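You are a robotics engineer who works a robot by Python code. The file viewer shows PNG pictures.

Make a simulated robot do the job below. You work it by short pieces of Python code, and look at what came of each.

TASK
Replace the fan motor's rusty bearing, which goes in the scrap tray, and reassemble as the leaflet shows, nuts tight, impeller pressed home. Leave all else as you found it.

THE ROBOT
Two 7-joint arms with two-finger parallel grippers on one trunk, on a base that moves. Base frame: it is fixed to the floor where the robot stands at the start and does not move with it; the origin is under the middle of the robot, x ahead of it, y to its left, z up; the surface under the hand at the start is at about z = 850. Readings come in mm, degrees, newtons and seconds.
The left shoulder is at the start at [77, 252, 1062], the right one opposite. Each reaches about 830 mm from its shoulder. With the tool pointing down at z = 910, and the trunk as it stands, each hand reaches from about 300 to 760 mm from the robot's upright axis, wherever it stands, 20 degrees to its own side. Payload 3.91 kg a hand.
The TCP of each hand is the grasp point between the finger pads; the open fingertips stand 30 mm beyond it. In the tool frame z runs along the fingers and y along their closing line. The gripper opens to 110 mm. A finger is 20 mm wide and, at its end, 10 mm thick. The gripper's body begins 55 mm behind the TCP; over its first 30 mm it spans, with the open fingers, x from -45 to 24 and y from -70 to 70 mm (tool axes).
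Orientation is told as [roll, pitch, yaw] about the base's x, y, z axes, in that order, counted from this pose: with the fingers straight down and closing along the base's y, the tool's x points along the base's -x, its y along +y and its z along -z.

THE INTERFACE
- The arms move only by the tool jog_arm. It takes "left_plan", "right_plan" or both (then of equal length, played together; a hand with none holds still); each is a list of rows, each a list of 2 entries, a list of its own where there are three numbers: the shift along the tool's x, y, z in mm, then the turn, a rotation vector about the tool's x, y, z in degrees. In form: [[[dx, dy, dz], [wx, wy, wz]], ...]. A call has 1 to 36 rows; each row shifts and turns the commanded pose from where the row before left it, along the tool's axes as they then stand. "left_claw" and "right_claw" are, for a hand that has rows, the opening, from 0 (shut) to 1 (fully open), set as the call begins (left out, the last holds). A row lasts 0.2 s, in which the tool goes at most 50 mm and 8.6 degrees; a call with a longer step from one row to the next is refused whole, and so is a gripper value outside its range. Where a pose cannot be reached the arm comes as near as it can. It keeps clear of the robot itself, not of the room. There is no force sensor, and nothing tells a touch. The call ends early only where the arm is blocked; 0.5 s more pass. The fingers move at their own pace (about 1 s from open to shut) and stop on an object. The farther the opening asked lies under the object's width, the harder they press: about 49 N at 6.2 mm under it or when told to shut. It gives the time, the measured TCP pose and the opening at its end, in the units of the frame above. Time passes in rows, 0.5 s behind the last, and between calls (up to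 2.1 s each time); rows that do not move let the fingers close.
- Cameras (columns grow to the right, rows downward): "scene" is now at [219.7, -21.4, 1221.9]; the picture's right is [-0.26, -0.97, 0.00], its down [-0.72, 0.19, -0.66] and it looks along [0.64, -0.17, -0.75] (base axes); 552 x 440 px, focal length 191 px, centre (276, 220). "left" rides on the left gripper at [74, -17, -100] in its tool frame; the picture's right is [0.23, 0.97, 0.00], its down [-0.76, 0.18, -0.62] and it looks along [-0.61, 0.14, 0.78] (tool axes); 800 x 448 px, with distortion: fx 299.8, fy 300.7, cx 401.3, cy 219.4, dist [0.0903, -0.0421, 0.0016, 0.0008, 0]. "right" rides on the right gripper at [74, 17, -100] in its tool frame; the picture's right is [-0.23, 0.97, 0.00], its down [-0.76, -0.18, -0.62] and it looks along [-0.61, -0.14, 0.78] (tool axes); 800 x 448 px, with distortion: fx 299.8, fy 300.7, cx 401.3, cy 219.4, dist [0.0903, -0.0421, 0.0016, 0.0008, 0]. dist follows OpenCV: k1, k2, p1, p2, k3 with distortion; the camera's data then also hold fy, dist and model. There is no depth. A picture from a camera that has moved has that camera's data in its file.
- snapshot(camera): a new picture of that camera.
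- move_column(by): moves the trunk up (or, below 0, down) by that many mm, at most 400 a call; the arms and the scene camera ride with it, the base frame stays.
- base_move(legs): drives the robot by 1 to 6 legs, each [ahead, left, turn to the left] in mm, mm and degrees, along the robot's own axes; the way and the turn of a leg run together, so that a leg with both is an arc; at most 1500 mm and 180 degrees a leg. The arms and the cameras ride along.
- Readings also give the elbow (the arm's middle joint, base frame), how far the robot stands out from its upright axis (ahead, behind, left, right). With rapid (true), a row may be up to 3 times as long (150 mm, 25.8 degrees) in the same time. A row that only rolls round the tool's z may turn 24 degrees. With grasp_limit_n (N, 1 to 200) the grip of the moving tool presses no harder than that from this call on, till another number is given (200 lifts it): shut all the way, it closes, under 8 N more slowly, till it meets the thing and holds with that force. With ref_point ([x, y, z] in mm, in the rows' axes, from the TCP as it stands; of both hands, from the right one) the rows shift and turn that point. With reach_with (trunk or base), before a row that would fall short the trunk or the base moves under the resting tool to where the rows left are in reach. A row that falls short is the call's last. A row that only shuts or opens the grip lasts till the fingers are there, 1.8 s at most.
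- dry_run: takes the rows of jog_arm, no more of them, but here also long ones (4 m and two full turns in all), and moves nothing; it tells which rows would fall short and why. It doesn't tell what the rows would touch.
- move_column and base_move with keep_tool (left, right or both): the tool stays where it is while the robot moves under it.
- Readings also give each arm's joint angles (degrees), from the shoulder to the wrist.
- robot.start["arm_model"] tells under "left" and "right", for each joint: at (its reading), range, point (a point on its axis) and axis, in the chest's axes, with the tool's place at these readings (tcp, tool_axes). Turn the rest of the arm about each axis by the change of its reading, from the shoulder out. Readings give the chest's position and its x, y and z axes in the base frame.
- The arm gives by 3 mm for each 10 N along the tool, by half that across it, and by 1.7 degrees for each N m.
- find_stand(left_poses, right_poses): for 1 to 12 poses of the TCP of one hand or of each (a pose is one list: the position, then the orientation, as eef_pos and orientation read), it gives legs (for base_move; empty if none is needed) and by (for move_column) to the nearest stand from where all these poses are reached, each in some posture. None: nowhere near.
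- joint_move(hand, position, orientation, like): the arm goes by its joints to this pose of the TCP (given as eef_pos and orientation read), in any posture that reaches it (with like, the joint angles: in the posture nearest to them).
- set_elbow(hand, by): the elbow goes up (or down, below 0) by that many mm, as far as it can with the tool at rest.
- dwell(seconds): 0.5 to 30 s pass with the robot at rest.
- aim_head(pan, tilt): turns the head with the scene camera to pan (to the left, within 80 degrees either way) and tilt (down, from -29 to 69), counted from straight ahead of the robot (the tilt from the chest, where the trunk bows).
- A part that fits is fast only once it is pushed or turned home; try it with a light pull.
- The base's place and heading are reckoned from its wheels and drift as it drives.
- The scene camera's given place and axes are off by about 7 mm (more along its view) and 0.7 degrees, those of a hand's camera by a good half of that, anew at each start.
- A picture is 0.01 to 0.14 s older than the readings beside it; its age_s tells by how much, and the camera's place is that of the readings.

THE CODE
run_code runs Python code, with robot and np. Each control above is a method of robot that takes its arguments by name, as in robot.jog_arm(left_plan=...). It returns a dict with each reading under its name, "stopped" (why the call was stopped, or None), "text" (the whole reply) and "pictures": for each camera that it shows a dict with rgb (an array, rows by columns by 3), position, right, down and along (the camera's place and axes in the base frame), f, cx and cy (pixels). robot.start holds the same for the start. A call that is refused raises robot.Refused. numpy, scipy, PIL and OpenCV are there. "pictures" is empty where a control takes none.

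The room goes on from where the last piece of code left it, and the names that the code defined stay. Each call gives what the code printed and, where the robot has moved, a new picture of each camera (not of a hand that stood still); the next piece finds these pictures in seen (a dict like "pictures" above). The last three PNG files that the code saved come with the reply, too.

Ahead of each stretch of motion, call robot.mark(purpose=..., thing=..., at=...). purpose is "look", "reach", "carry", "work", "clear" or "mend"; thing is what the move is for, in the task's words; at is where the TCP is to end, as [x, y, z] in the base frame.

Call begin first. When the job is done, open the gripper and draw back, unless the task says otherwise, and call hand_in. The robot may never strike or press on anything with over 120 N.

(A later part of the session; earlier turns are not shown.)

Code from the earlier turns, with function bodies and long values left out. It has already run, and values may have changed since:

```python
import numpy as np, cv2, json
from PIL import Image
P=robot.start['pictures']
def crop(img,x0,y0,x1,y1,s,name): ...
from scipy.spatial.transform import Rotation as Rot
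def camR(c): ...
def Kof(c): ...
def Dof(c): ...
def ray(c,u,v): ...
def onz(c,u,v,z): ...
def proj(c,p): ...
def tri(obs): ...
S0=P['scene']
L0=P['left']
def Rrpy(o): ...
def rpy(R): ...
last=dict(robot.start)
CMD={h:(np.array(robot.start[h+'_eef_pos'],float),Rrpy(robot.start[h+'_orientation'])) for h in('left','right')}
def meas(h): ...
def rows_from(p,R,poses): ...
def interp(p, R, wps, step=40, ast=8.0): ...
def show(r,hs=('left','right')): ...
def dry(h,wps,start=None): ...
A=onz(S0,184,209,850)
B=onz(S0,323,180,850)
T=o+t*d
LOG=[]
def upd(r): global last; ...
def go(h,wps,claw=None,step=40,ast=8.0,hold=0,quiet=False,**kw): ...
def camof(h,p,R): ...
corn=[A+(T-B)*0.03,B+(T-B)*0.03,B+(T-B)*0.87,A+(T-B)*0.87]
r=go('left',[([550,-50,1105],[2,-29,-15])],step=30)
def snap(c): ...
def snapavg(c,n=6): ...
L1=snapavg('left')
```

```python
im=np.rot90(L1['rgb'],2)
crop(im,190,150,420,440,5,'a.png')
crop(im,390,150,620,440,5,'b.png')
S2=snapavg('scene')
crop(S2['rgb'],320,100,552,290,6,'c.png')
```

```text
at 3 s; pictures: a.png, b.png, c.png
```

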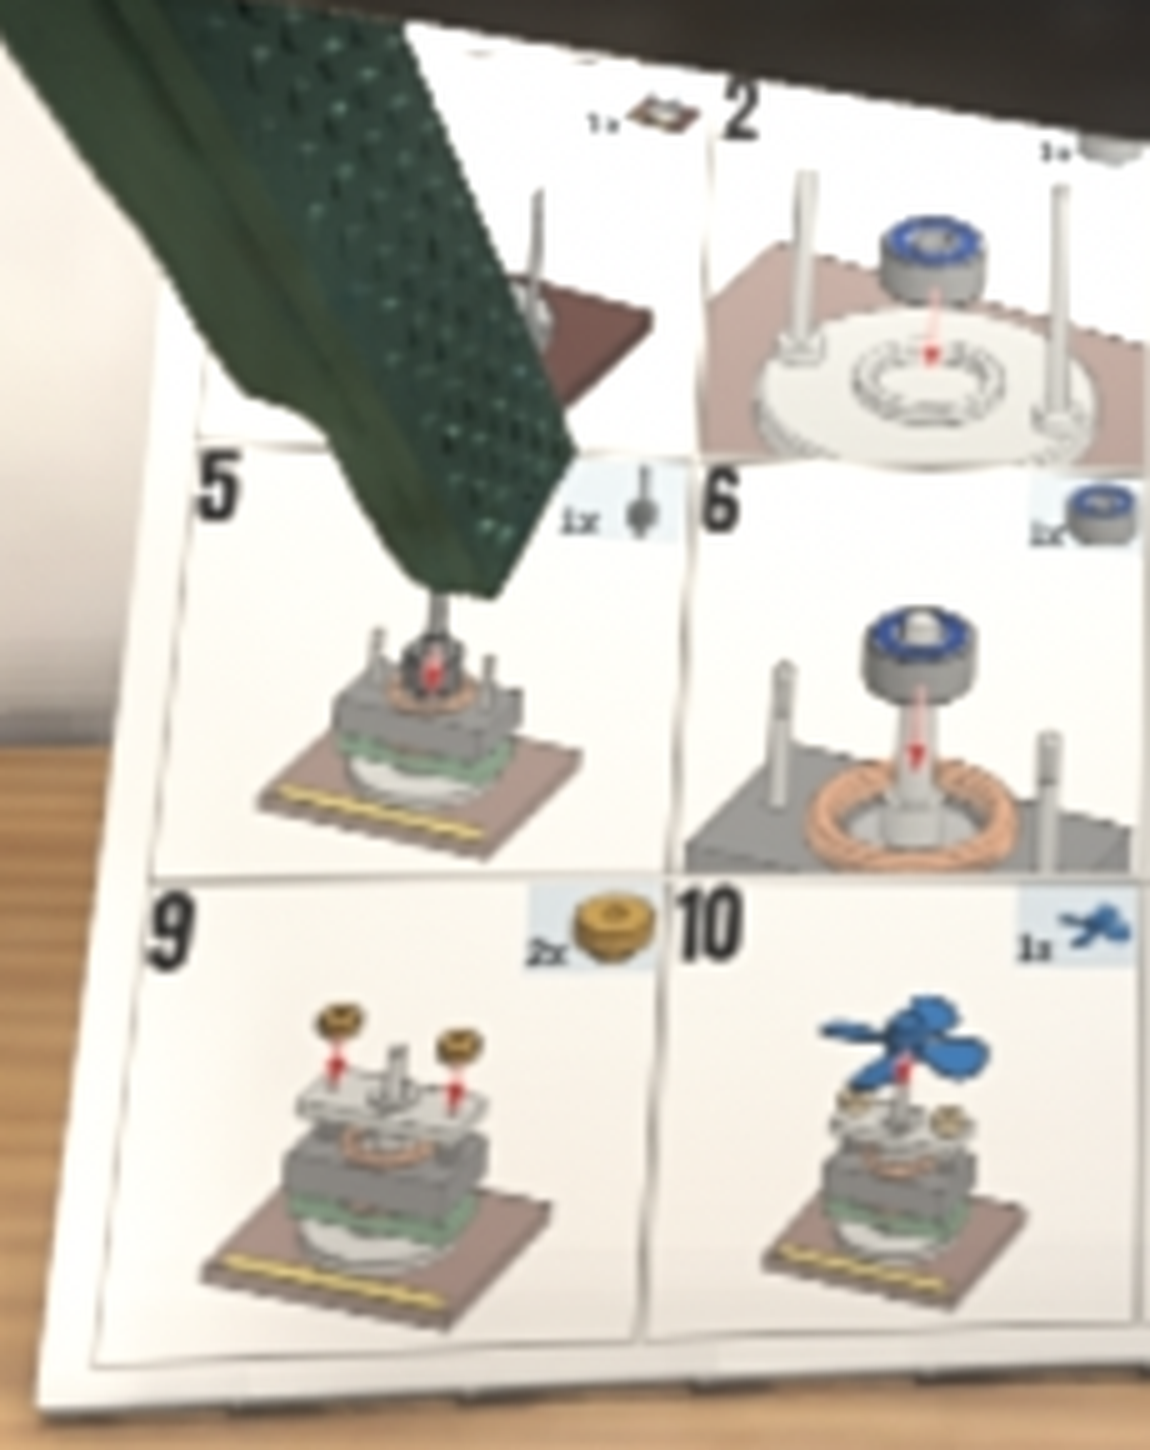

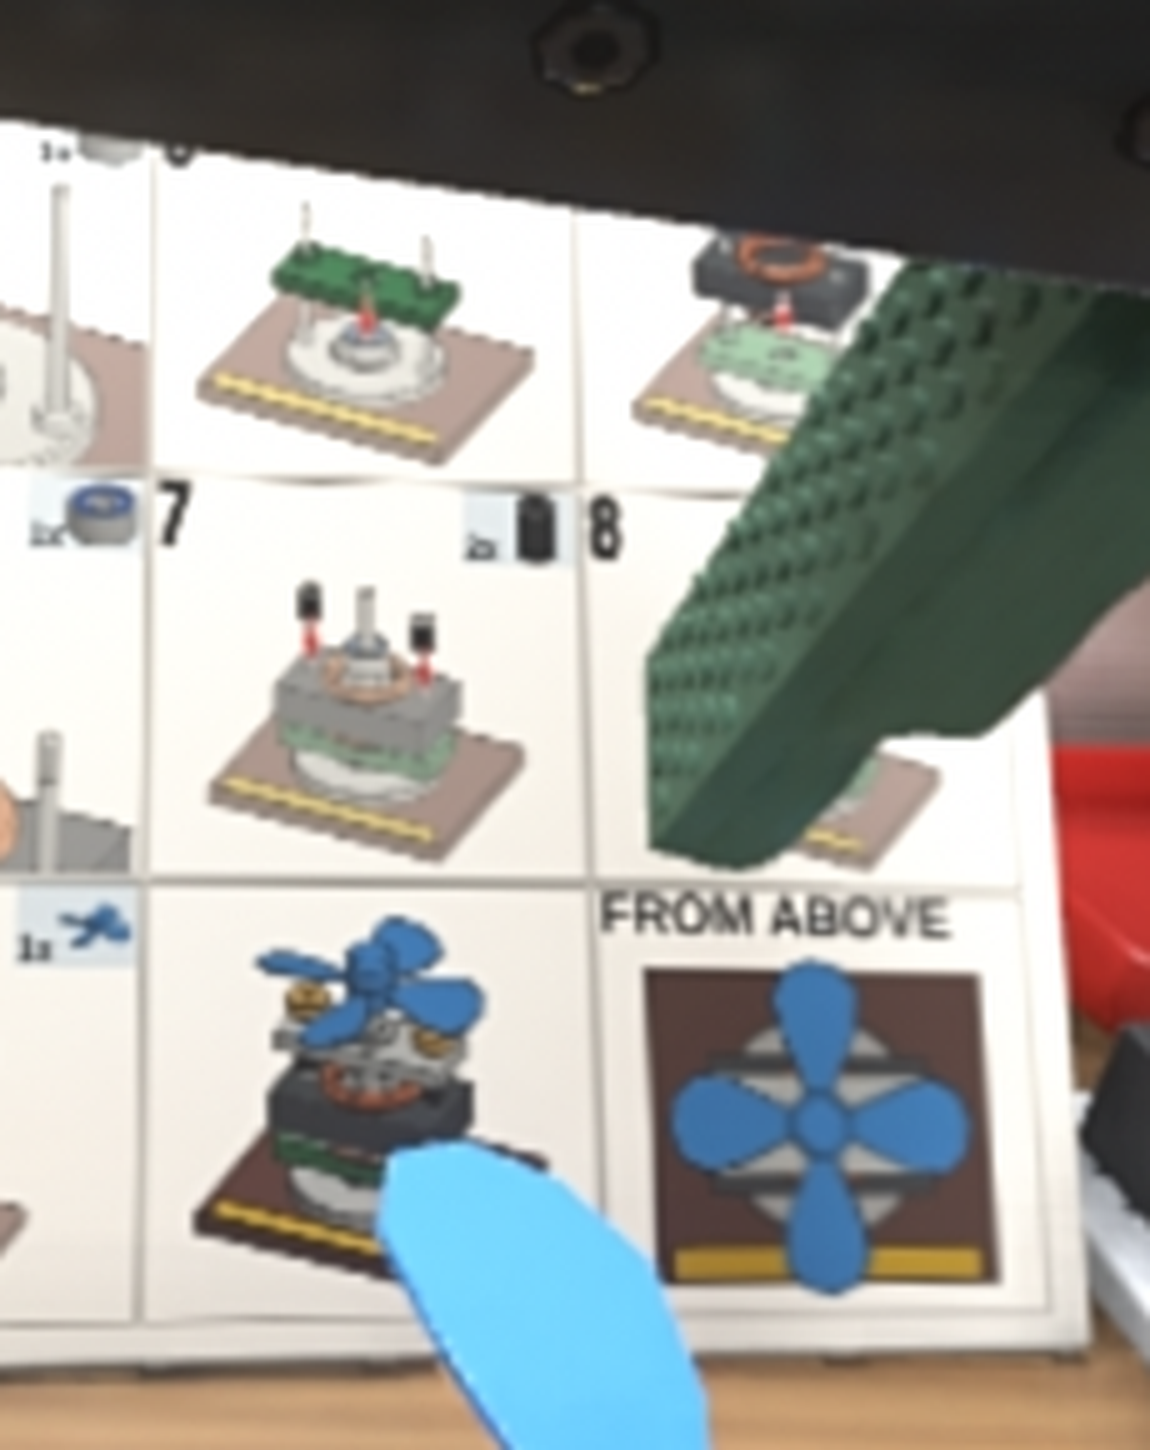

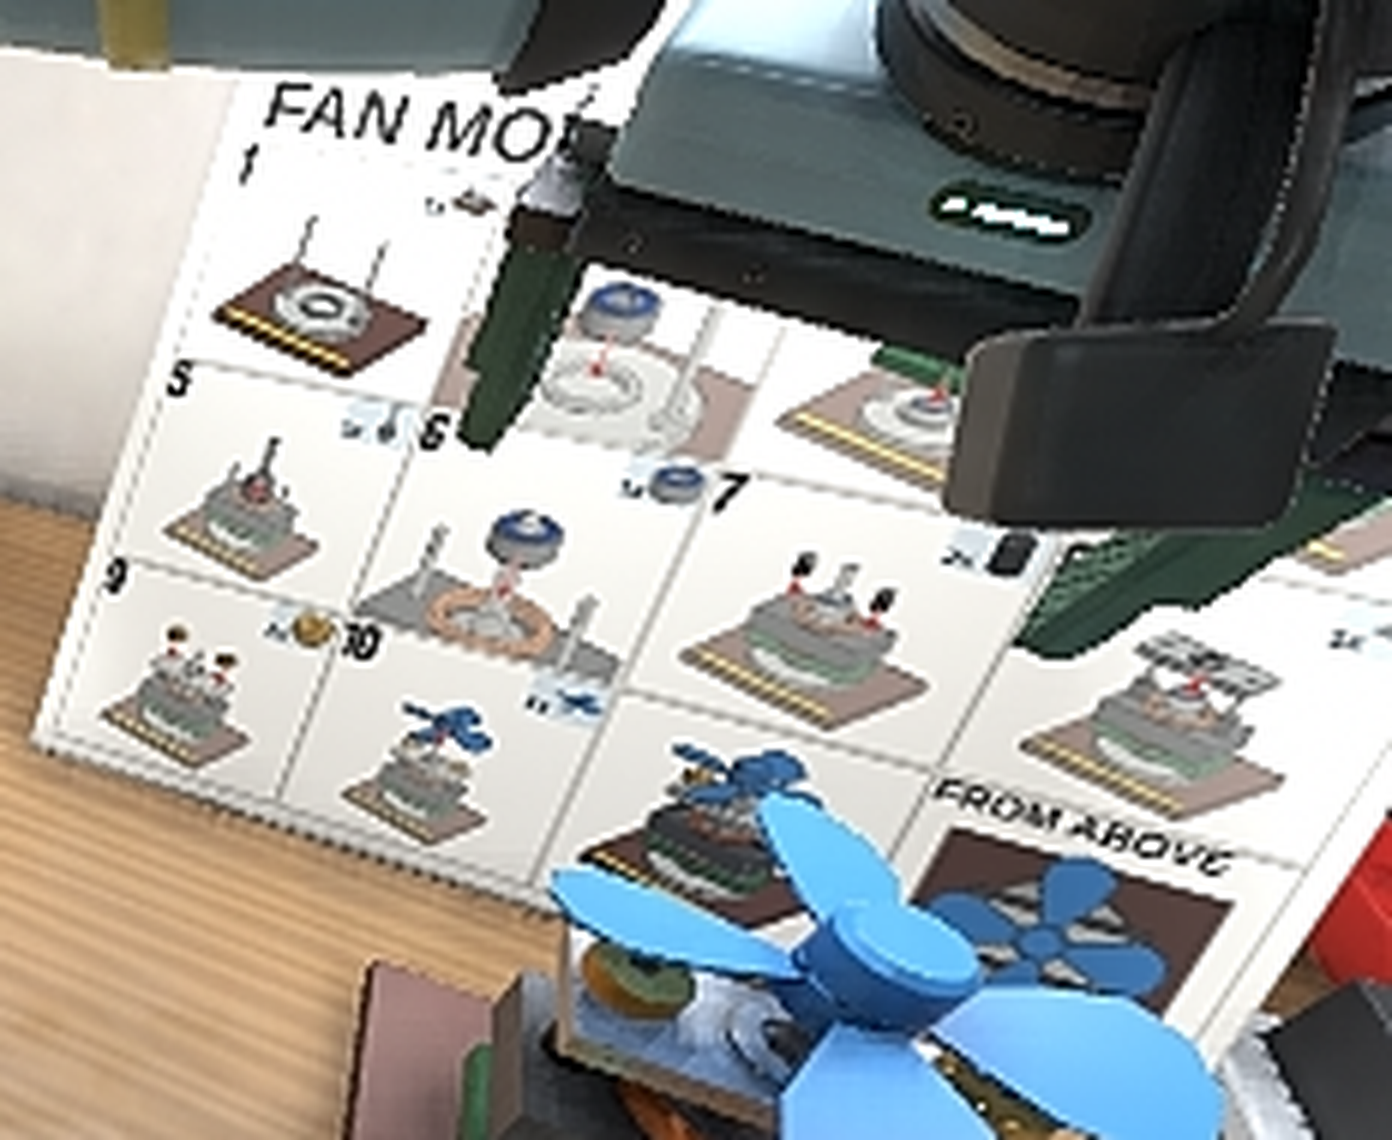

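```python
R1=snapavg('right')
def cr(c,x0,y0,x1,y1,s,name,pts=None,rot=False,grid=True,gam=1.0):
    img=c['rgb'] if isinstance(c,dict) else c
    if gam!=1: img=(255*(img/255.)**gam).astype(np.uint8)
    x0=max(0,int(x0));y0=max(0,int(y0));x1=min(img.shape[1],int(x1));y1=min(img.shape[0],int(y1))
    im=cv2.resize(np.ascontiguousarray(img[y0:y1,x0:x1]),None,fx=s,fy=s,interpolation=cv2.INTER_CUBIC)
    if grid:
        st=10 if s>=6 else (20 if s>=3 else 50)
        for x in range((x0//st+1)*st,x1,st):
            X=int((x-x0+.5)*s);cv2.line(im,(X,0),(X,8),(255,255,0),1);cv2.putText(im,str(x),(X-14,22),0,.42,(255,0,255),1,cv2.LINE_AA)
        for y in range((y0//st+1)*st,y1,st):
            Y=int((y-y0+.5)*s);cv2.line(im,(0,Y),(8,Y),(255,255,0),1);cv2.putText(im,str(y),(10,Y+4),0,.42,(255,0,255),1,cv2.LINE_AA)
    if pts is not None:
        for u,v in np.reshape(pts,(-1,2)):
            if np.isfinite(u) and abs(u)<5000 and abs(v)<5000: cv2.circle(im,(int(round((u-x0+.5)*s)),int(round((v-y0+.5)*s))),1,(255,0,0),-1)
    if name: Image.fromarray(im).save(name)
    return im
for u,v in [(495,695),(590,580),(828,650),(705,790)]:
    print(onz(S0,150+u/5-.5,50+v/5-.5,985))
print(tri([(S0,150+665/5-.5,50+625/5-.5),(S2,320+905/6-.5,100+945/6-.5),(R1,782,180)]))
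cr(R1,560,0,800,260,5,'a.png',gam=.7)
cr(S2,370,225,530,365,8,'b.png',gam=.7)
```

```text
[514.97 -44.26 985.  ]
[583.35 -98.12 985.  ]
[ 508.65 -180.52  985.  ]
[ 444.17 -107.23  985.  ]
(array([ 519.7 , -118.04,  999.53]), [array([2. , 0.6]), array([-2. , -3.7]), array([-0.6, -5.5])])
at 3 s; pictures: a.png, b.png
```

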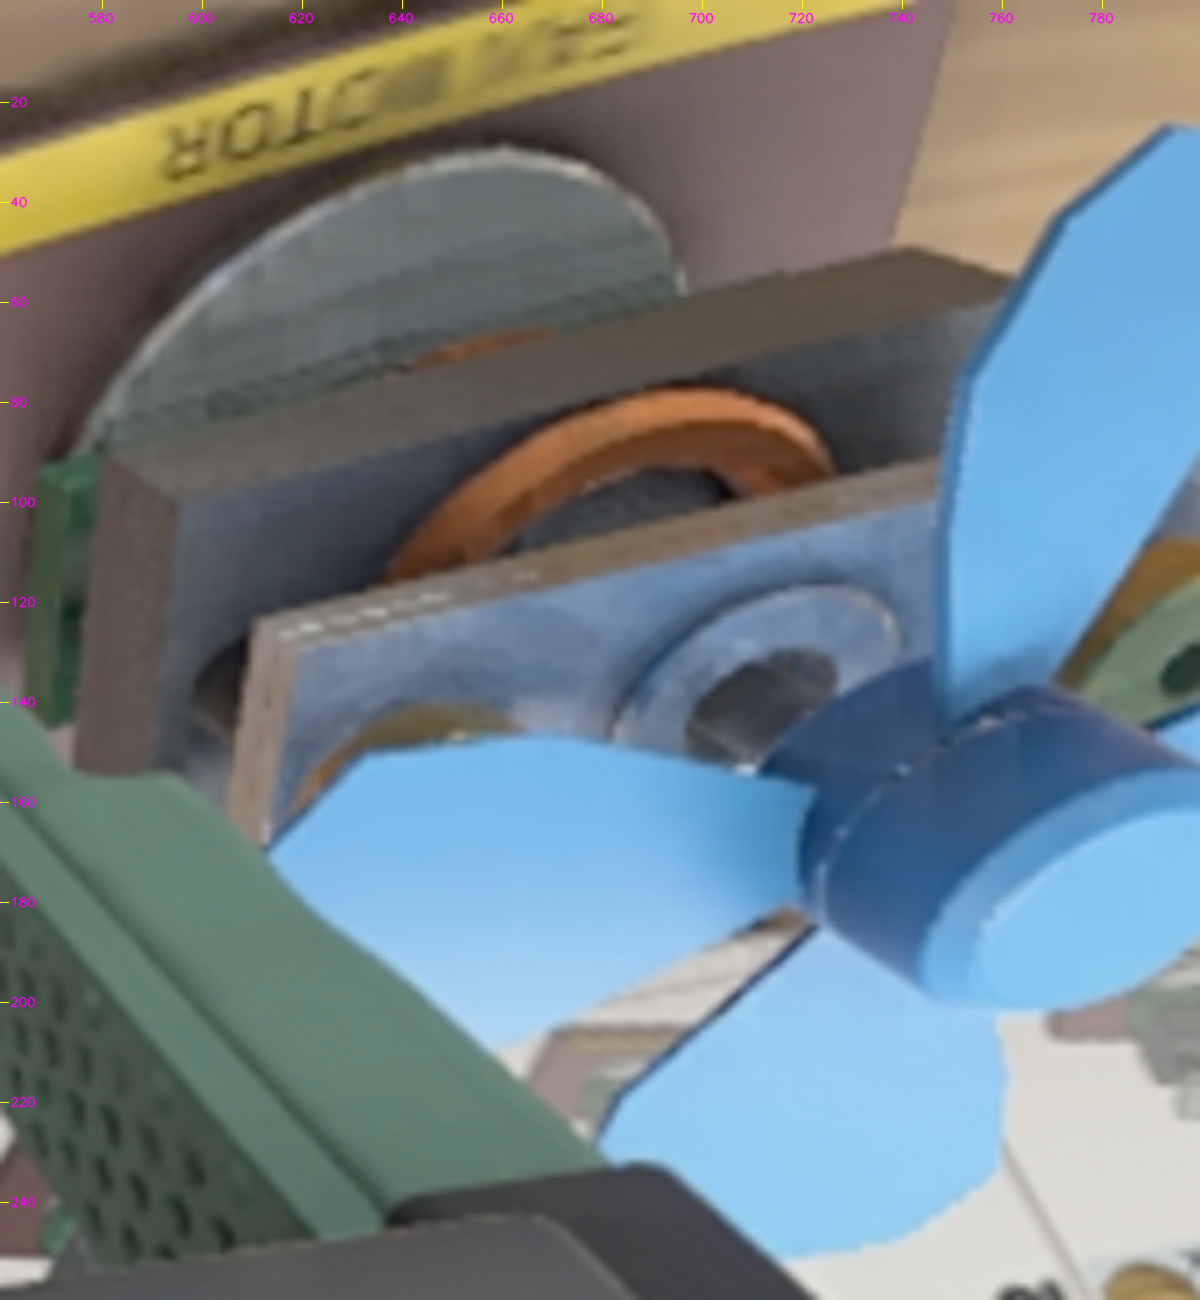

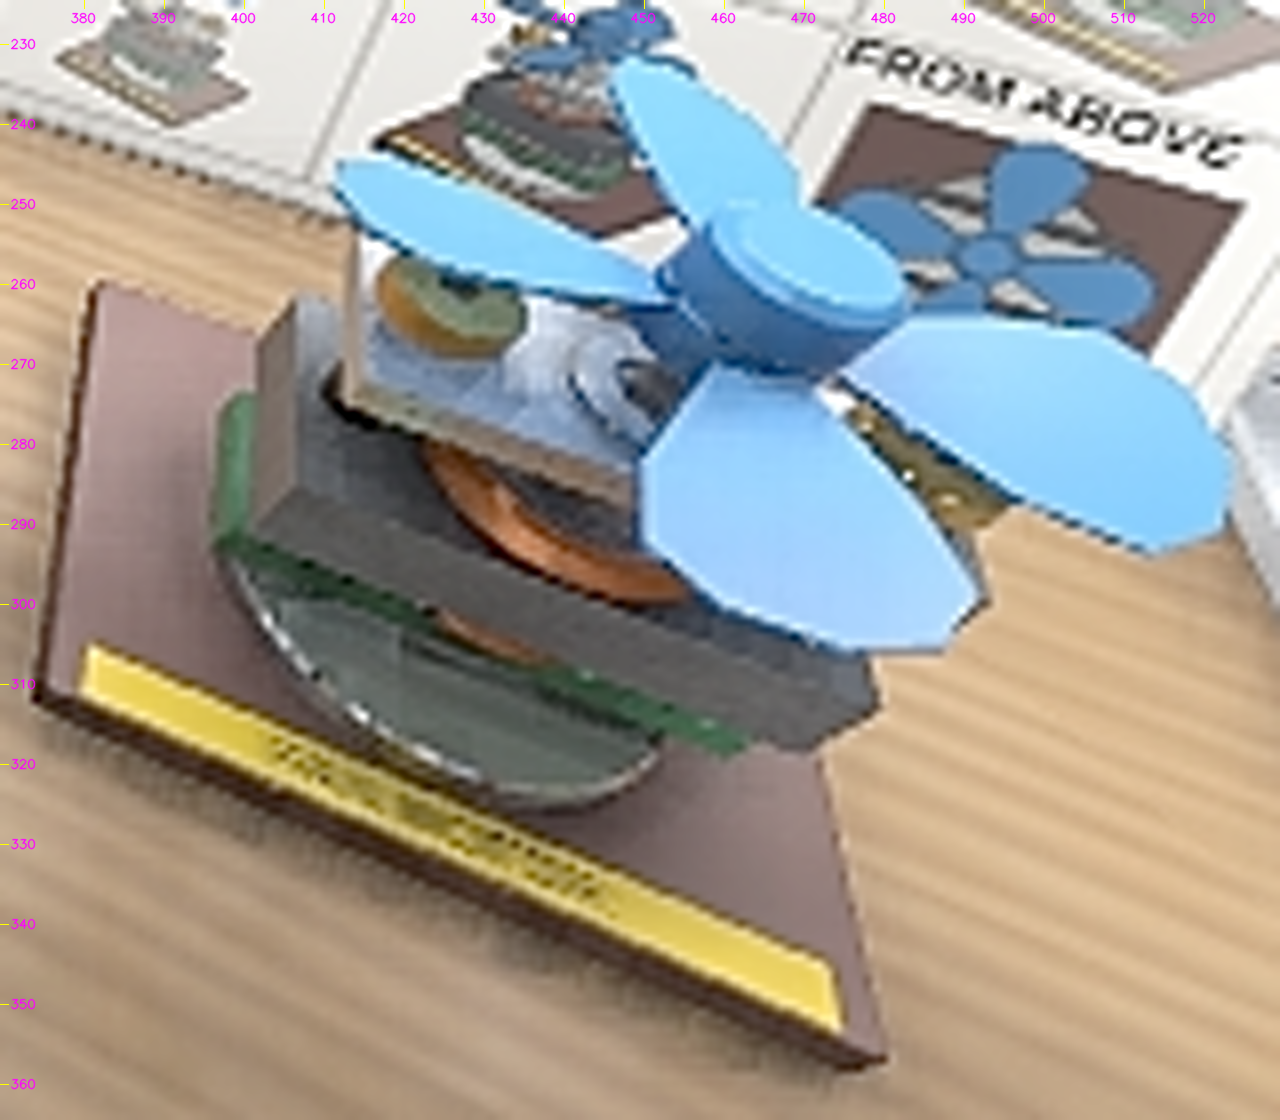

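```python
OBS=[]   # (name, picture, tcp pos, tcp R, opening)
def keep(name,h='left',n=4):
    c=snapavg(h,n); c['tcp']=meas(h); c['cmd']=CMD[h]; c['open']=last[h+'_opening']; c['hand']=h; c['name']=name; OBS.append(c); return c
L0['tcp']=(np.array(robot.start['left_eef_pos']),Rrpy(robot.start['left_orientation']));L0['open']=110.1;L0['hand']='left';L0['name']='L0';OBS.append(L0)
L1['tcp']=meas('left');L1['open']=110.1;L1['hand']='left';L1['name']='L1';OBS.append(L1)
dry('left',[([517,-119,1070],[0,0,-40]),([517,-119,1015],[0,0,-40])])
robot.mark(purpose="reach",thing="impeller",at=[517,-119,1017])
r=go('left',[([517,-119,1070],[0,0,-38])],claw=50,step=25,ast=6)
L2=keep('L2')
cr(L2,230,0,630,300,3.5,'a.png')
```

```text
left hand would fall short: row 1, 2 (row 1: the arm would meet the robot's body; short by 18.0 mm and 8.0 degrees; the last pose is in reach with the trunk moved by 50.0 mm; with reach_with the robot looks for a place from which the rows are in reach)
t 4.7 stopped None
  left [523.5, -105.5, 1077.2] [1.0, -5.8, -33.5] open 49.8 q [142.7, -9.1, -81.4, 57.9, -79.6, 100.7, -143.9] elb [377.5, 171.3, 1179.9]
  cmd [ 517. -119. 1070.] [  0.   0. -38.] err [ 6.5 13.5  7.2]
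at 5 s; pictures: scene, left, a.png
```

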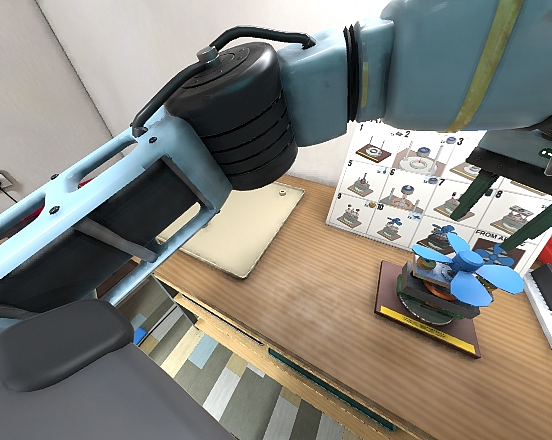

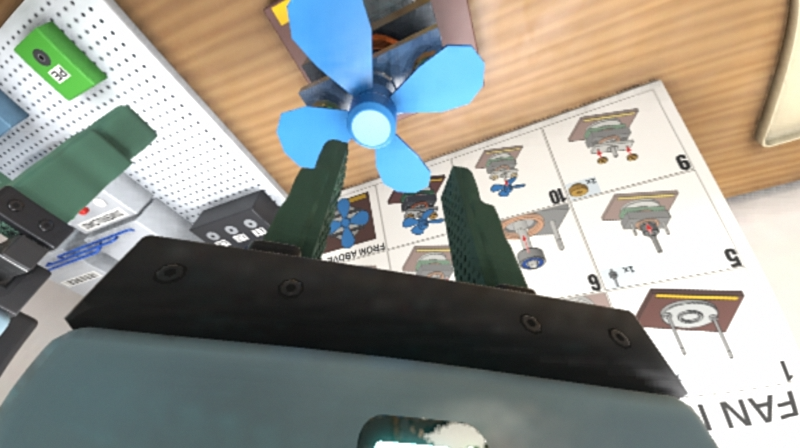

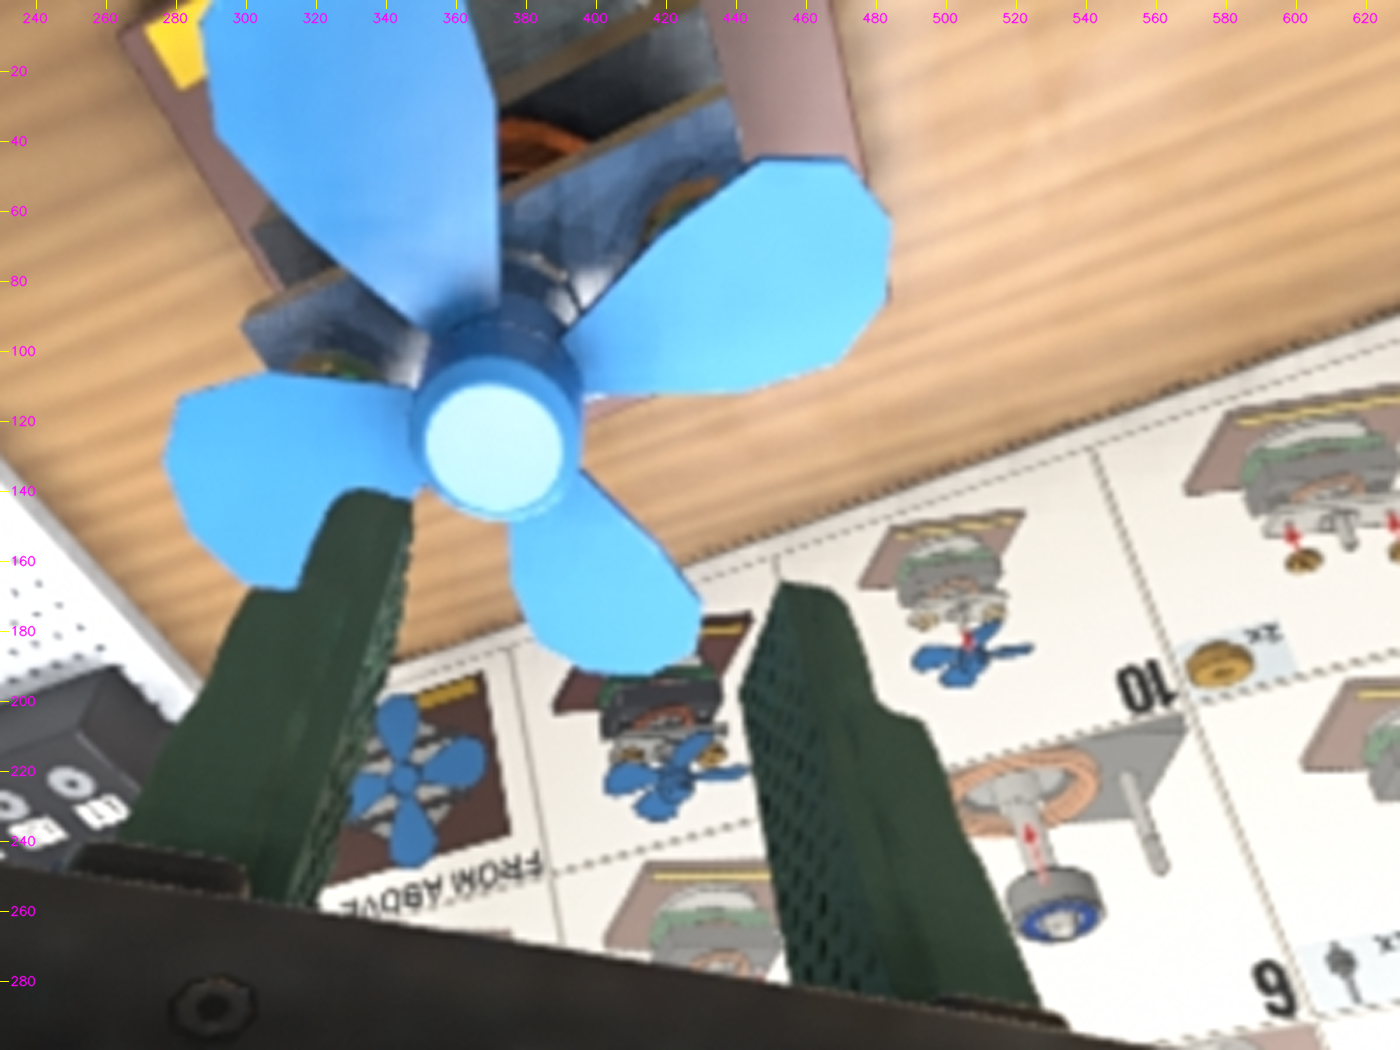

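```python
print(r['text'])
CMD['left']=meas('left')
print('--- right')
for y in(0,45,90,-45,-90):
    print(y,end=' ');dry('right',[([517,-119,1090],[0,0,y]),([517,-119,900],[0,0,y])])
for p in [(400,-100),(400,0),(400,100),(560,50),(560,150),(450,200),(465,435)]:
    print(p,end=' ');dry('right',[([470,-200,1090],[0,0,0]),([*p,1050],[0,0,30]),([*p,885],[0,0,30])])
for o in (0,-20,-35,-50):
    print('scrap',o,end=' ');dry('right',[([650,-400,1050],[0,o,-10]),([815,-430,915],[0,o,-10])])
LP=[[517,-119,1080,0,0,0],[517,-119,900,0,0,0],[517,-162,1000,0,0,90],[517,-162,1000,0,0,-45],[465,435,885,0,0,0]]
RP=[[517,-119,1080,0,0,0],[517,-119,900,0,0,0],[820,-430,915,0,-25,-10]]
print(robot.find_stand(left_poses=LP,right_poses=RP))
```

```text
clock: 4.7
left_eef_pos: [523.5, -105.5, 1077.2]
left_orientation: [1.0, -5.8, -33.5]
left_opening: 49.8
left_joint angles: [142.7, -9.1, -81.4, 57.9, -79.6, 100.7, -143.9]
left_elbow: [377.5, 171.3, 1179.9]
left hand out of reach, approached as far as the arm can: row 6 (row 6: the arm would meet the robot's body; short by 5.0 mm and 2.0 degrees)
right_eef_pos: [470.1, -302.6, 1036.7]
right_orientation: [-0.1, -0.1, 0.0]
right_opening: 110.2
right_joint angles: [2.0, 133.6, 39.6, 106.8, 125.5, -80.6, 39.7]
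right_elbow: [220.2, -477.2, 1256.9]
left joints allow a turn about the tool's z of: [20.0, -320.0]
trunk travel left (down, up): [-325.0, 189.0]
robot x, y, heading: [2.6, 2.0, -0.3]
stands out: [569.0, 311.0, 315.0, 561.0]
chest position: [60.4, 0.8, 1073.0]
chest axes: [[0.8456, -0.0001, -0.5339], [0.0, 1.0, -0.0002], [0.5339, 0.0002, 0.8456]]
head pan, tilt: [30.0, 42.1]
--- right
0 right hand would fall short: row 1, 2 (row 1: the arm would meet the other arm; short by 64.0 mm and 0.0 degrees; the last pose is in reach with the trunk moved by 100.0 mm; with reach_with the robot looks for a place from which the rows are in reach)
45 right hand would fall short: row 1, 2 (row 1: the arm would meet the other arm; short by 62.0 mm and 15.0 degrees; the last pose is in reach with the trunk moved by 100.0 mm; with reach_with the robot looks for a place from which the rows are in reach)
90 right hand would fall short: row 1, 2 (row 1: the arm would meet the other arm; short by 63.0 mm and 29.0 degrees; the last pose is in reach with the trunk moved by 100.0 mm; with reach_with the robot looks for a place from which the rows are in reach)
-45 right hand would fall short: row 1, 2 (row 1: the arm would meet the other arm; short by 62.0 mm and 15.0 degrees; the last pose is in reach with the trunk moved by 100.0 mm; with reach_with the robot looks for a place from which the rows are in reach)
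-90 right hand would fall short: row 1, 2 (row 1: the arm would meet the other arm; short by 71.0 mm and 33.0 degrees; the last pose is in reach with the trunk moved by 100.0 mm; with reach_with the robot looks for a place from which the rows are in reach)
(400, -100) right hand would fall short: row 2, 3 (row 2: joint 2 at its end (1 is at the shoulder); short by 15.0 mm and 3.0 degrees; another posture of the arm reaches the last pose; with reach_with the robot looks for a place from which the rows are in reach)
(400, 0) right hand would fall short: row 2, 3 (row 2: the arm would meet the other arm; short by 173.0 mm and 24.0 degrees; another posture of the arm reaches the last pose; with reach_with the robot looks for a place from which the rows are in reach)
(400, 100) right hand would fall short: row 2, 3 (row 2: the arm would meet the other arm; short by 273.0 mm and 27.0 degrees; another posture of the arm reaches the last pose; with reach_with the robot looks for a place from which the rows are in reach)
(560, 50) right hand would fall short: row 2, 3 (row 2: the arm would meet the other arm; short by 239.0 mm and 27.0 degrees; the last pose is in reach with the trunk moved by 50.0 mm; with reach_with the robot looks for a place from which the rows are in reach)
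(560, 150) right hand would fall short: row 2, 3 (row 2: the arm would meet the other arm; short by 335.0 mm and 27.0 degrees; no clear posture reaches the last pose from here; it does with the base 100.0 mm ahead and 0.0 to the left; it does with the tool turned by [14.0, -4.0, 0.0] degrees about the base axes; with reach_with the robot looks for a place from which the rows are in reach)
(450, 200) right hand would fall short: row 2, 3 (row 2: the arm would meet the other arm; short by 370.0 mm and 28.0 degrees; no clear posture reaches the last pose from here; it does with the base 71.0 mm ahead and 71.0 to the left; it does with the tool turned by [13.0, 8.0, 0.0] degrees about the base axes; with reach_with the robot looks for a place from which the rows are in reach)
(465, 435) right hand would fall short: row 2, 3 (row 2: the arm would meet the other arm; short by 605.0 mm and 29.0 degrees; no clear posture reaches the last pose from here; it does with the base 0.0 mm ahead and 300.0 to the left; with reach_with the robot looks for a place from which the rows are in reach)
scrap 0 right hand would fall short: row 2 (row 2: joint 2 at its end (1 is at the shoulder); short by 209.0 mm and 0.0 degrees; no clear posture reaches the last pose from here; it does with the base 200.0 mm ahead and 0.0 to the left; with reach_with the robot looks for a place from which the rows are in reach)
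scrap -20 right hand would fall short: row 2 (row 2: joint 2 at its end (1 is at the shoulder); short by 104.0 mm and 0.0 degrees; no clear posture reaches the last pose from here; it does with the base 100.0 mm ahead and 0.0 to the left and the trunk moved by -150.0; with reach_with the robot looks for a place from which the rows are in reach)
scrap -35 right hand would fall short: row 2 (row 2: joint 2 at its end (1 is at the shoulder); short by 38.0 mm and 0.0 degrees; the last pose is in reach with the trunk moved by -100.0 mm; with reach_with the robot looks for a place from which the rows are in reach)
scrap -50 every row is in reach
{'stopped': None, 'text': 'legs: None\nby: None', 'legs': None, 'by': None, 'pictures': {}}
at 5 s; pictures: scene
```

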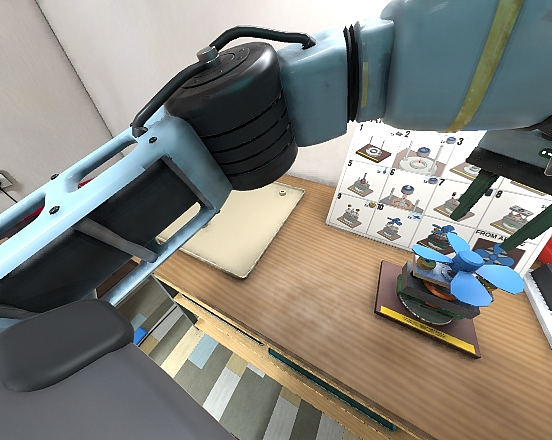

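```python
print('door foot',onz(S0,402,300,0),onz(S0,445,358,0),'table corner',onz(S0,540,226,850),'blue motor',onz(S0,490,160,950),onz(S0,505,210,860))
AM=robot.start['arm_model']
def fk(h,q,chest=None):
    m=AM[h];Rm=np.eye(3);t=np.zeros(3);pts=[]
    for i in range(7):
        a=np.array(m['axis'][i]);a/=np.linalg.norm(a);p=np.array(m['point'][i])
        pts.append(Rm@p+t)
        Ri=Rot.from_rotvec(a*(q[i]-m['at'][i]),degrees=True).as_matrix()
        t=t+Rm@(p-Ri@p);Rm=Rm@Ri
    cp,cR=chest or (np.array(last['chest position']),np.array(last['chest axes']).T)
    return cp+cR@(Rm@np.array(m['tcp'])+t),cR@Rm@np.array(m['tool_axes']).T,[cp+cR@x for x in pts]
p,R,pts=fk('left',last['left_joint angles']);print(p,rpy(R),np.array(pts))
from scipy.optimize import least_squares
def ik(h,p,R,q0,chest=None):
    lo,hi=np.array(AM[h]['range']).T
    def f(q):
        a,B_,_=fk(h,q,chest);return np.r_[a-p,Rot.from_matrix(B_@R.T).as_rotvec(degrees=True)*3,(q-q0)*0.02]
    s=least_squares(f,np.clip(q0,lo+3.1,hi-3.1),bounds=(lo+3,hi-3));return s.x.round(0),np.abs(s.fun[:6]).max().round(1)
for dy in(-120,-160):
    ch=(np.array(last['chest position'])+[0,dy,0],np.array(last['chest axes']).T)
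    print(dy)
    for p in [(517,-162,1040),(517,-119,1080),(517,-119,900),(400,20,885),(560,120,885),(465,435,885)]:
        print(' L',p,ik('left',np.array(p,float),Rrpy([0,0,0]),np.array(robot.start['left_joint angles']),ch))
    for p,o in [((517,-119,1050),0),((517,-119,900),0),((805,-425,915),-35),((805,-425,915),-45)]:
        print(' R',p,ik('right',np.array(p,float),Rrpy([0,o,0]),np.array(robot.start['right_joint angles']),ch))
```

```text
door foot [ 418.86 -887.61    0.  ] [ 109.64 -904.36    0.  ] table corner [ 346.87 -747.2   850.  ] blue motor [ 512.07 -683.09  950.  ] [ 407.7  -700.88  860.  ]
[ 523.22 -105.41 1076.65] [  0.97  -5.85 -33.45] [[  77.31  182.8  1062.29]
 [  77.31  252.8  1062.27]
 [ 169.65  237.05 1096.68]
 [ 379.31  170.94 1179.6 ]
 [ 437.76   92.87 1212.15]
 [ 505.32  -97.41 1265.61]
 [ 510.49  -99.7  1210.94]]
-120
 L (517, -162, 1040) (array([ 137.,    1.,  -80.,   71.,  -79.,  104., -108.]), np.float64(0.0))
 L (517, -119, 1080) (array([ 140.,    7.,  -78.,   74.,  -77.,  108., -109.]), np.float64(0.0))
 L (517, -119, 900) (array([ 124.,   11.,  -88.,   87.,  -88.,   93., -105.]), np.float64(0.0))
 L (400, 20, 885) (array([120.,  40., -85., 127., -89.,  94., -94.]), np.float64(0.0))
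 L (560, 120, 885) (array([ 122.,   43.,  -87.,   93.,  -90.,   93., -130.]), np.float64(0.0))
 L (465, 435, 885) (array([ 124.,   81.,  -90.,   92.,  -90.,   92., -169.]), np.float64(2.3))
 R (517, -119, 1050) (array([-36., 144.,  90., 108., 108., -71.,  73.]), np.float64(70.2))
 R (517, -119, 900) (array([-56., 144.,  90., 112.,  89., -68.,  76.]), np.float64(64.9))
 R (805, -425, 915) (array([-58., 144.,  90.,  61.,  73., -51.,  30.]), np.float64(23.4))
 R (805, -425, 915) (array([-60., 144.,  90.,  62.,  64., -46.,  36.]), np.float64(11.5))
-160
 L (517, -162, 1040) (array([ 136.,    8.,  -80.,   78.,  -79.,  105., -107.]), np.float64(0.0))
 L (517, -119, 1080) (array([ 139.,   14.,  -77.,   80.,  -76.,  109., -110.]), np.float64(0.0))
 L (517, -119, 900) (array([ 124.,   18.,  -87.,   92.,  -89.,   93., -106.]), np.float64(0.0))
 L (400, 20, 885) (array([120.,  48., -85., 129., -89.,  94., -99.]), np.float64(0.0))
 L (560, 120, 885) (array([ 121.,   48.,  -87.,   93.,  -90.,   93., -134.]), np.float64(0.0))
 L (465, 435, 885) (array([ 144.,   82., -113.,   88.,  -90.,   88., -169.]), np.float64(14.9))
 R (517, -119, 1050) (array([-37., 144.,  90., 110., 107., -65.,  76.]), np.float64(86.8))
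 R (517, -119, 900) (array([-57., 144.,  90., 113.,  88., -62.,  78.]), np.float64(84.0))
 R (805, -425, 915) (array([-59., 144.,  90.,  66.,  69., -50.,  36.]), np.float64(30.7))
 R (805, -425, 915) (array([-60., 144.,  90.,  68.,  59., -46.,  43.]), np.float64(20.1))
at 5 s; pictures: none, as the robot has not moved
```

```python
robot.mark(purpose="reach",thing="impeller",at=[517,-119,1017])
r=upd(robot.base_move(legs=[[0,-130,0]],keep_tool='left'))
print(r['text'])
CMD={h:meas(h) for h in('left','right')}
L3=keep('L3')
dry('left',[([517,-119,1050],[0,0,-38]),([517,-119,1015],[0,0,-38]),([517,-119,1085],[0,0,-38])])
```

```text
clock: 7.7
left_eef_pos: [522.0, -105.1, 1075.6]
left_orientation: [1.3, -5.5, -33.6]
left_opening: 49.8
left_joint angles: [140.4, 13.4, -79.5, 81.9, -78.6, 103.0, -142.2]
left_elbow: [389.3, 172.2, 1168.3]
right_eef_pos: [471.8, -431.2, 1037.7]
right_orientation: [0.0, -0.1, 0.1]
right_opening: 110.2
right_joint angles: [2.0, 133.6, 39.6, 106.8, 125.5, -80.6, 39.7]
right_elbow: [220.0, -606.7, 1261.7]
trunk travel left (down, up): [-325.0, 190.0]
robot x, y, heading: [5.0, -128.0, 0.2]
stands out: [568.0, 312.0, 369.0, 562.0]
chest position: [60.4, -129.1, 1072.7]
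chest axes: [[0.8456, 0.0013, -0.5338], [-0.001, 1.0, 0.0007], [0.5338, 0.0, 0.8456]]
head pan, tilt: [30.0, 42.1]
every row is in reach
at 8 s; pictures: scene, right
```

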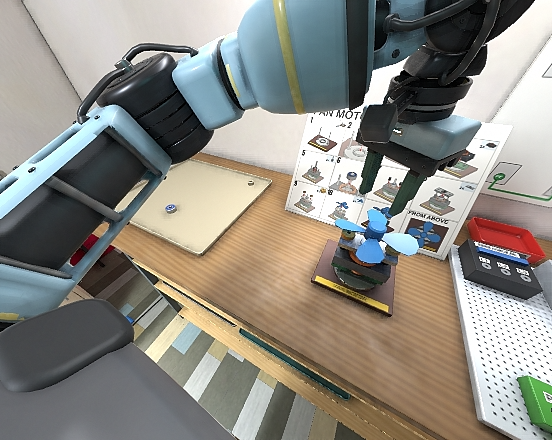

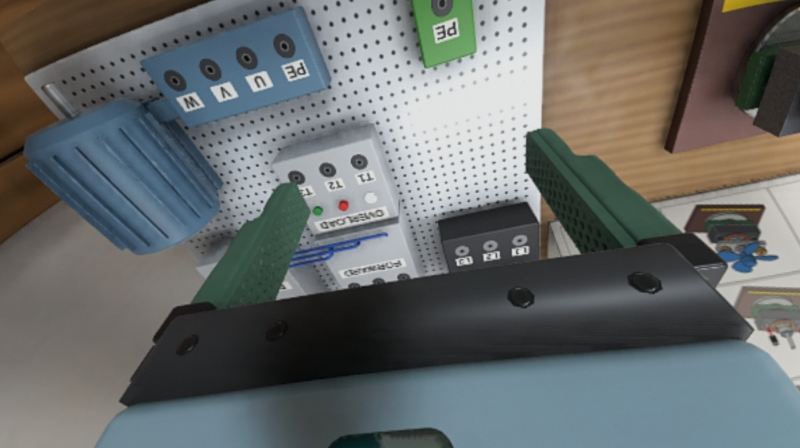

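```python
for c in OBS:
    p,R=c['tcp']; print(c['name'],R.T@(c['position']-p),(R.T@camR(c)).T.round(4).tolist())
def tool2w(c,x): return c['tcp'][0]+np.atleast_2d(x)@c['tcp'][1].T
def fing(c):
    o=c['open']/2
    return np.array([[x,s*o,z] for s in(-1,1) for x in(-10,10) for z in(30,20,10,0)])
ims=[]
for c,boxes in[(L1,[(235,110,315,190),(480,165,560,245)]),(L3,[(295,125,375,205),(420,150,500,230)])]:
    ims.append(np.hstack([cr(c,*b,8,None,pts=proj(c,tool2w(c,fing(c))),gam=.6) for b in boxes]))
Image.fromarray(np.vstack(ims)).save('a.png')
cr(L3,230,0,630,300,3.5,'b.png')
```

```text
L0 [ 74.27 -18.3  -99.97] [[0.2279, 0.9737, 0.0027], [-0.7613, 0.1799, -0.6229], [-0.607, 0.1399, 0.7823]]
L1 [ 73.19 -17.14 -99.7 ] [[0.2258, 0.9742, -0.0001], [-0.7627, 0.1767, -0.6222], [-0.6062, 0.1405, 0.7828]]
L2 [ 73.59 -19.39 -98.79] [[0.228, 0.9736, 0.0003], [-0.7607, 0.1783, -0.6241], [-0.6077, 0.1422, 0.7813]]
L3 [  72.83  -18.4  -100.38] [[0.2293, 0.9733, 0.0008], [-0.7611, 0.1798, -0.6233], [-0.6068, 0.1424, 0.782]]
at 8 s; pictures: a.png, b.png
```

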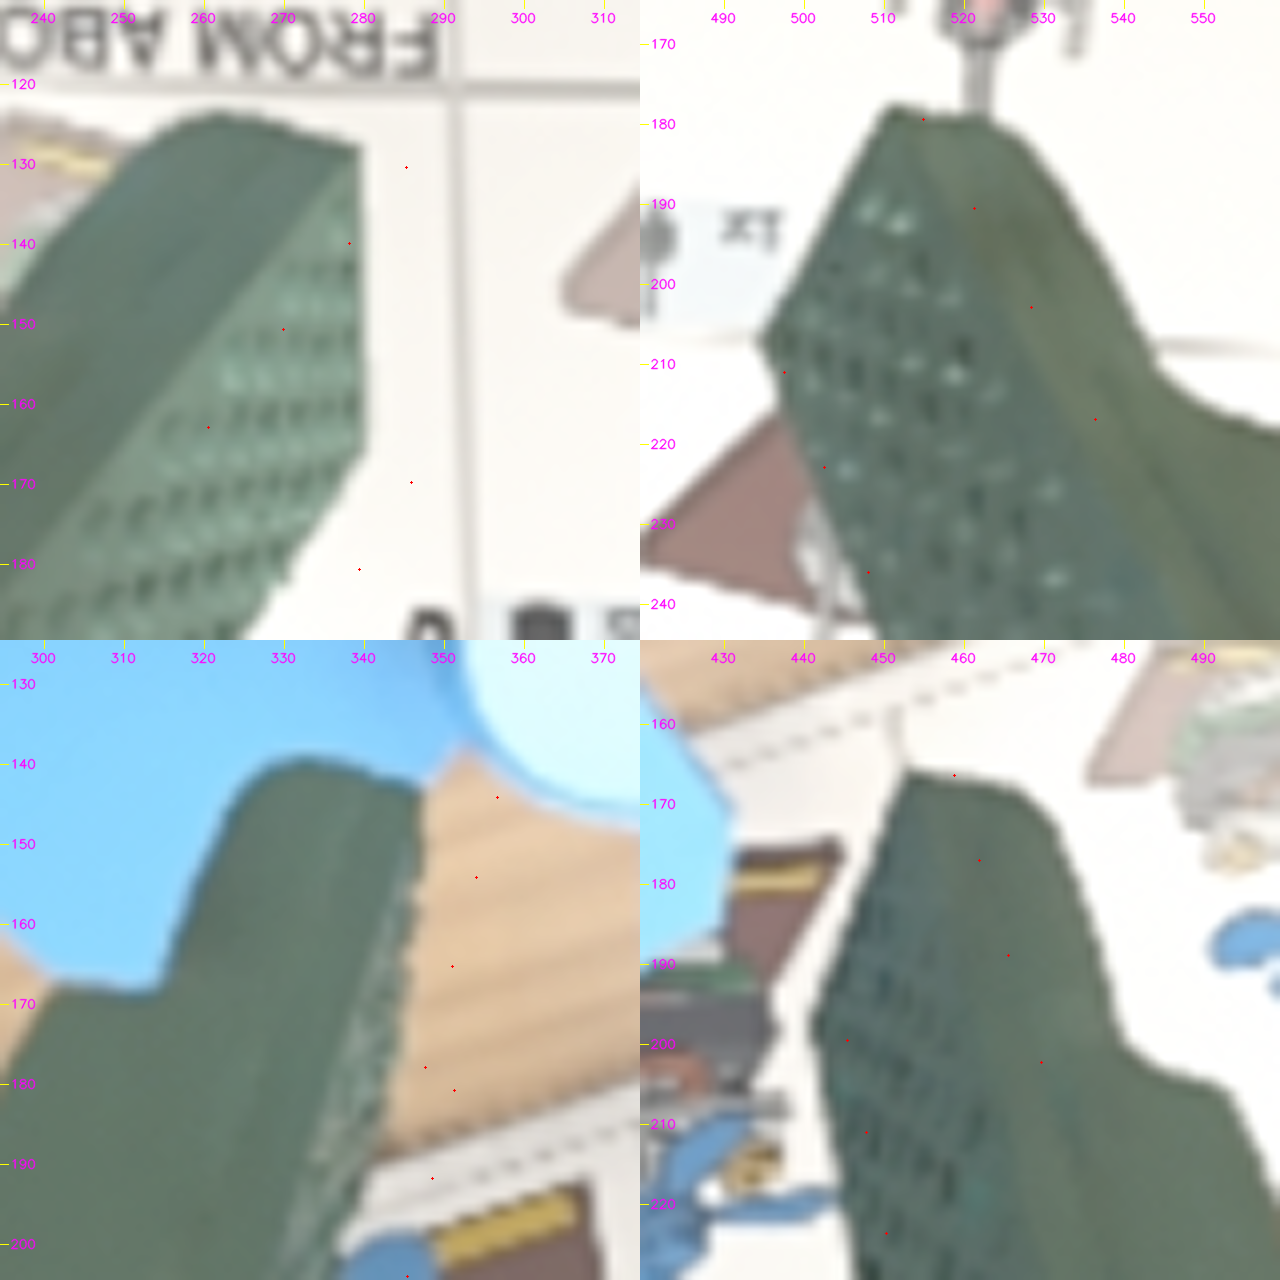

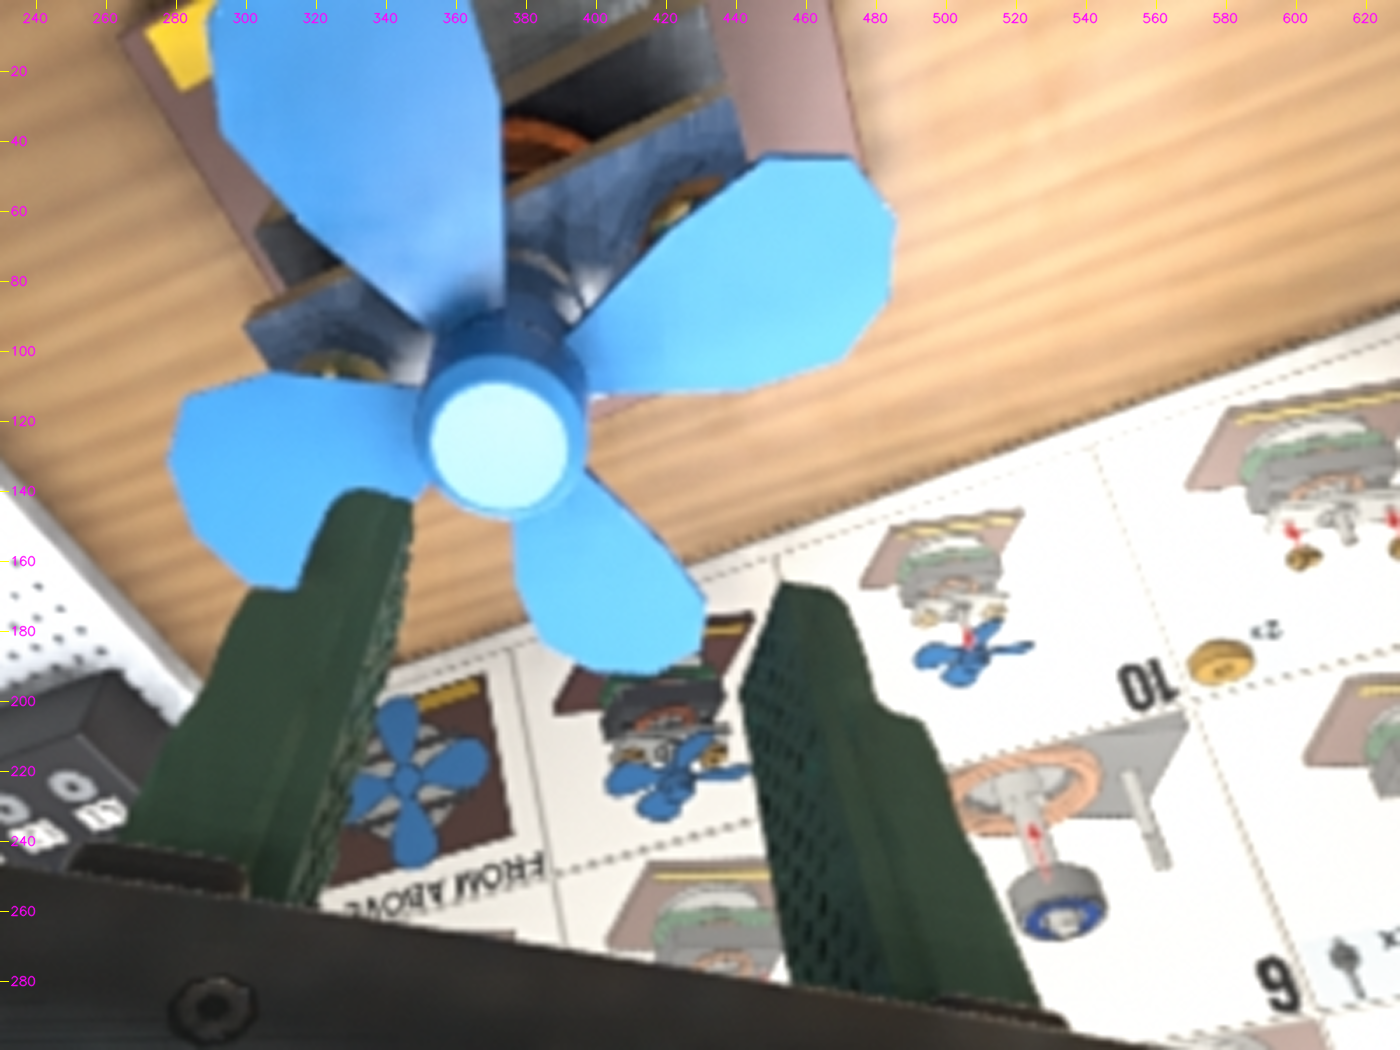

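```python
NOM={}
NOM['left']=(np.array([73.7,-17.6,-100.0]),np.array([[0.2279,0.9737,0.0],[-0.7615,0.1787,-0.623],[-0.6068,0.1410,0.7823]]).T)
u_,s_,v_=np.linalg.svd(NOM['left'][1]);NOM['left']=(NOM['left'][0],u_@v_)
def he(h,x): return NOM[h][0]+x[:3],NOM[h][1]@Rot.from_rotvec(x[3:6],degrees=True).as_matrix()
def toolcam(h,x):
    t,R=he(h,x);c={k:P[h][k] for k in('f','fy','cx','cy','dist')};c.update(position=t,right=R[:,0],down=R[:,1],along=R[:,2]);return c
FOBS={'left':[(110.1,-1,1,279.5,127.8),(110.1,-1,-1,280.3,166.5),(110.1,1,1,510.7,177.5),(110.1,1,-1,494.3,207.3),(49.8,-1,1,347.5,143),(49.8,1,1,452.7,165.7),(49.8,1,-1,440.8,197)]}
def fres(h,x):
    c=toolcam(h,x);w=10+x[6];z=30+x[7]
    return np.concatenate([proj(c,[sx*w,sy*(o/2+x[8]),z])-[u,v] for o,sy,sx,u,v in FOBS[h]])
def f(x): return np.r_[fres('left',x)/0.4,x[:3]/2.5,x[3:6]/0.3,x[6]/.5,x[7]/.5,x[8]/.3]
s=least_squares(f,np.zeros(9));print(s.x,fres('left',s.x));XL=s.x
HE={'left':XL}
def cal(c,use='tcp'):
    h=c['hand'];t,Rc=he(h,HE[h]);p,R=c[use]
    d=dict(c);d['position']=p+R@t;M=R@Rc;d['right'],d['down'],d['along']=M.T;return d
def edgefit(c,mask):
    cs,_=cv2.findContours(mask.astype(np.uint8),cv2.RETR_EXTERNAL,cv2.CHAIN_APPROX_NONE);return max(cs,key=cv2.contourArea)[:,0]
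print(tri([(cal(L2),371,127.3),(cal(L0),157,193.5)]))
a=cr(L0,120,160,200,230,10,None);b=cr(L3,335,85,415,155,10,None)
Image.fromarray(np.hstack([a,b])).save('a.png')
S3=snapavg('scene');cr(S3,300,190,430,320,9,'b.png',gam=.7)
```

```text
[-0.62  2.35 -0.71 -0.1   0.06  0.23 -0.42  0.03  0.55] [-0.28  0.25  0.09 -0.52 -0.   -0.28  0.1   0.32  0.45  0.21 -0.05 -0.28
 -0.29  0.33]
(array([ 522.65, -125.73,  993.76]), [array([-3.1, -1.8]), array([2.5, 2.4])])
at 8 s; pictures: a.png, b.png
```

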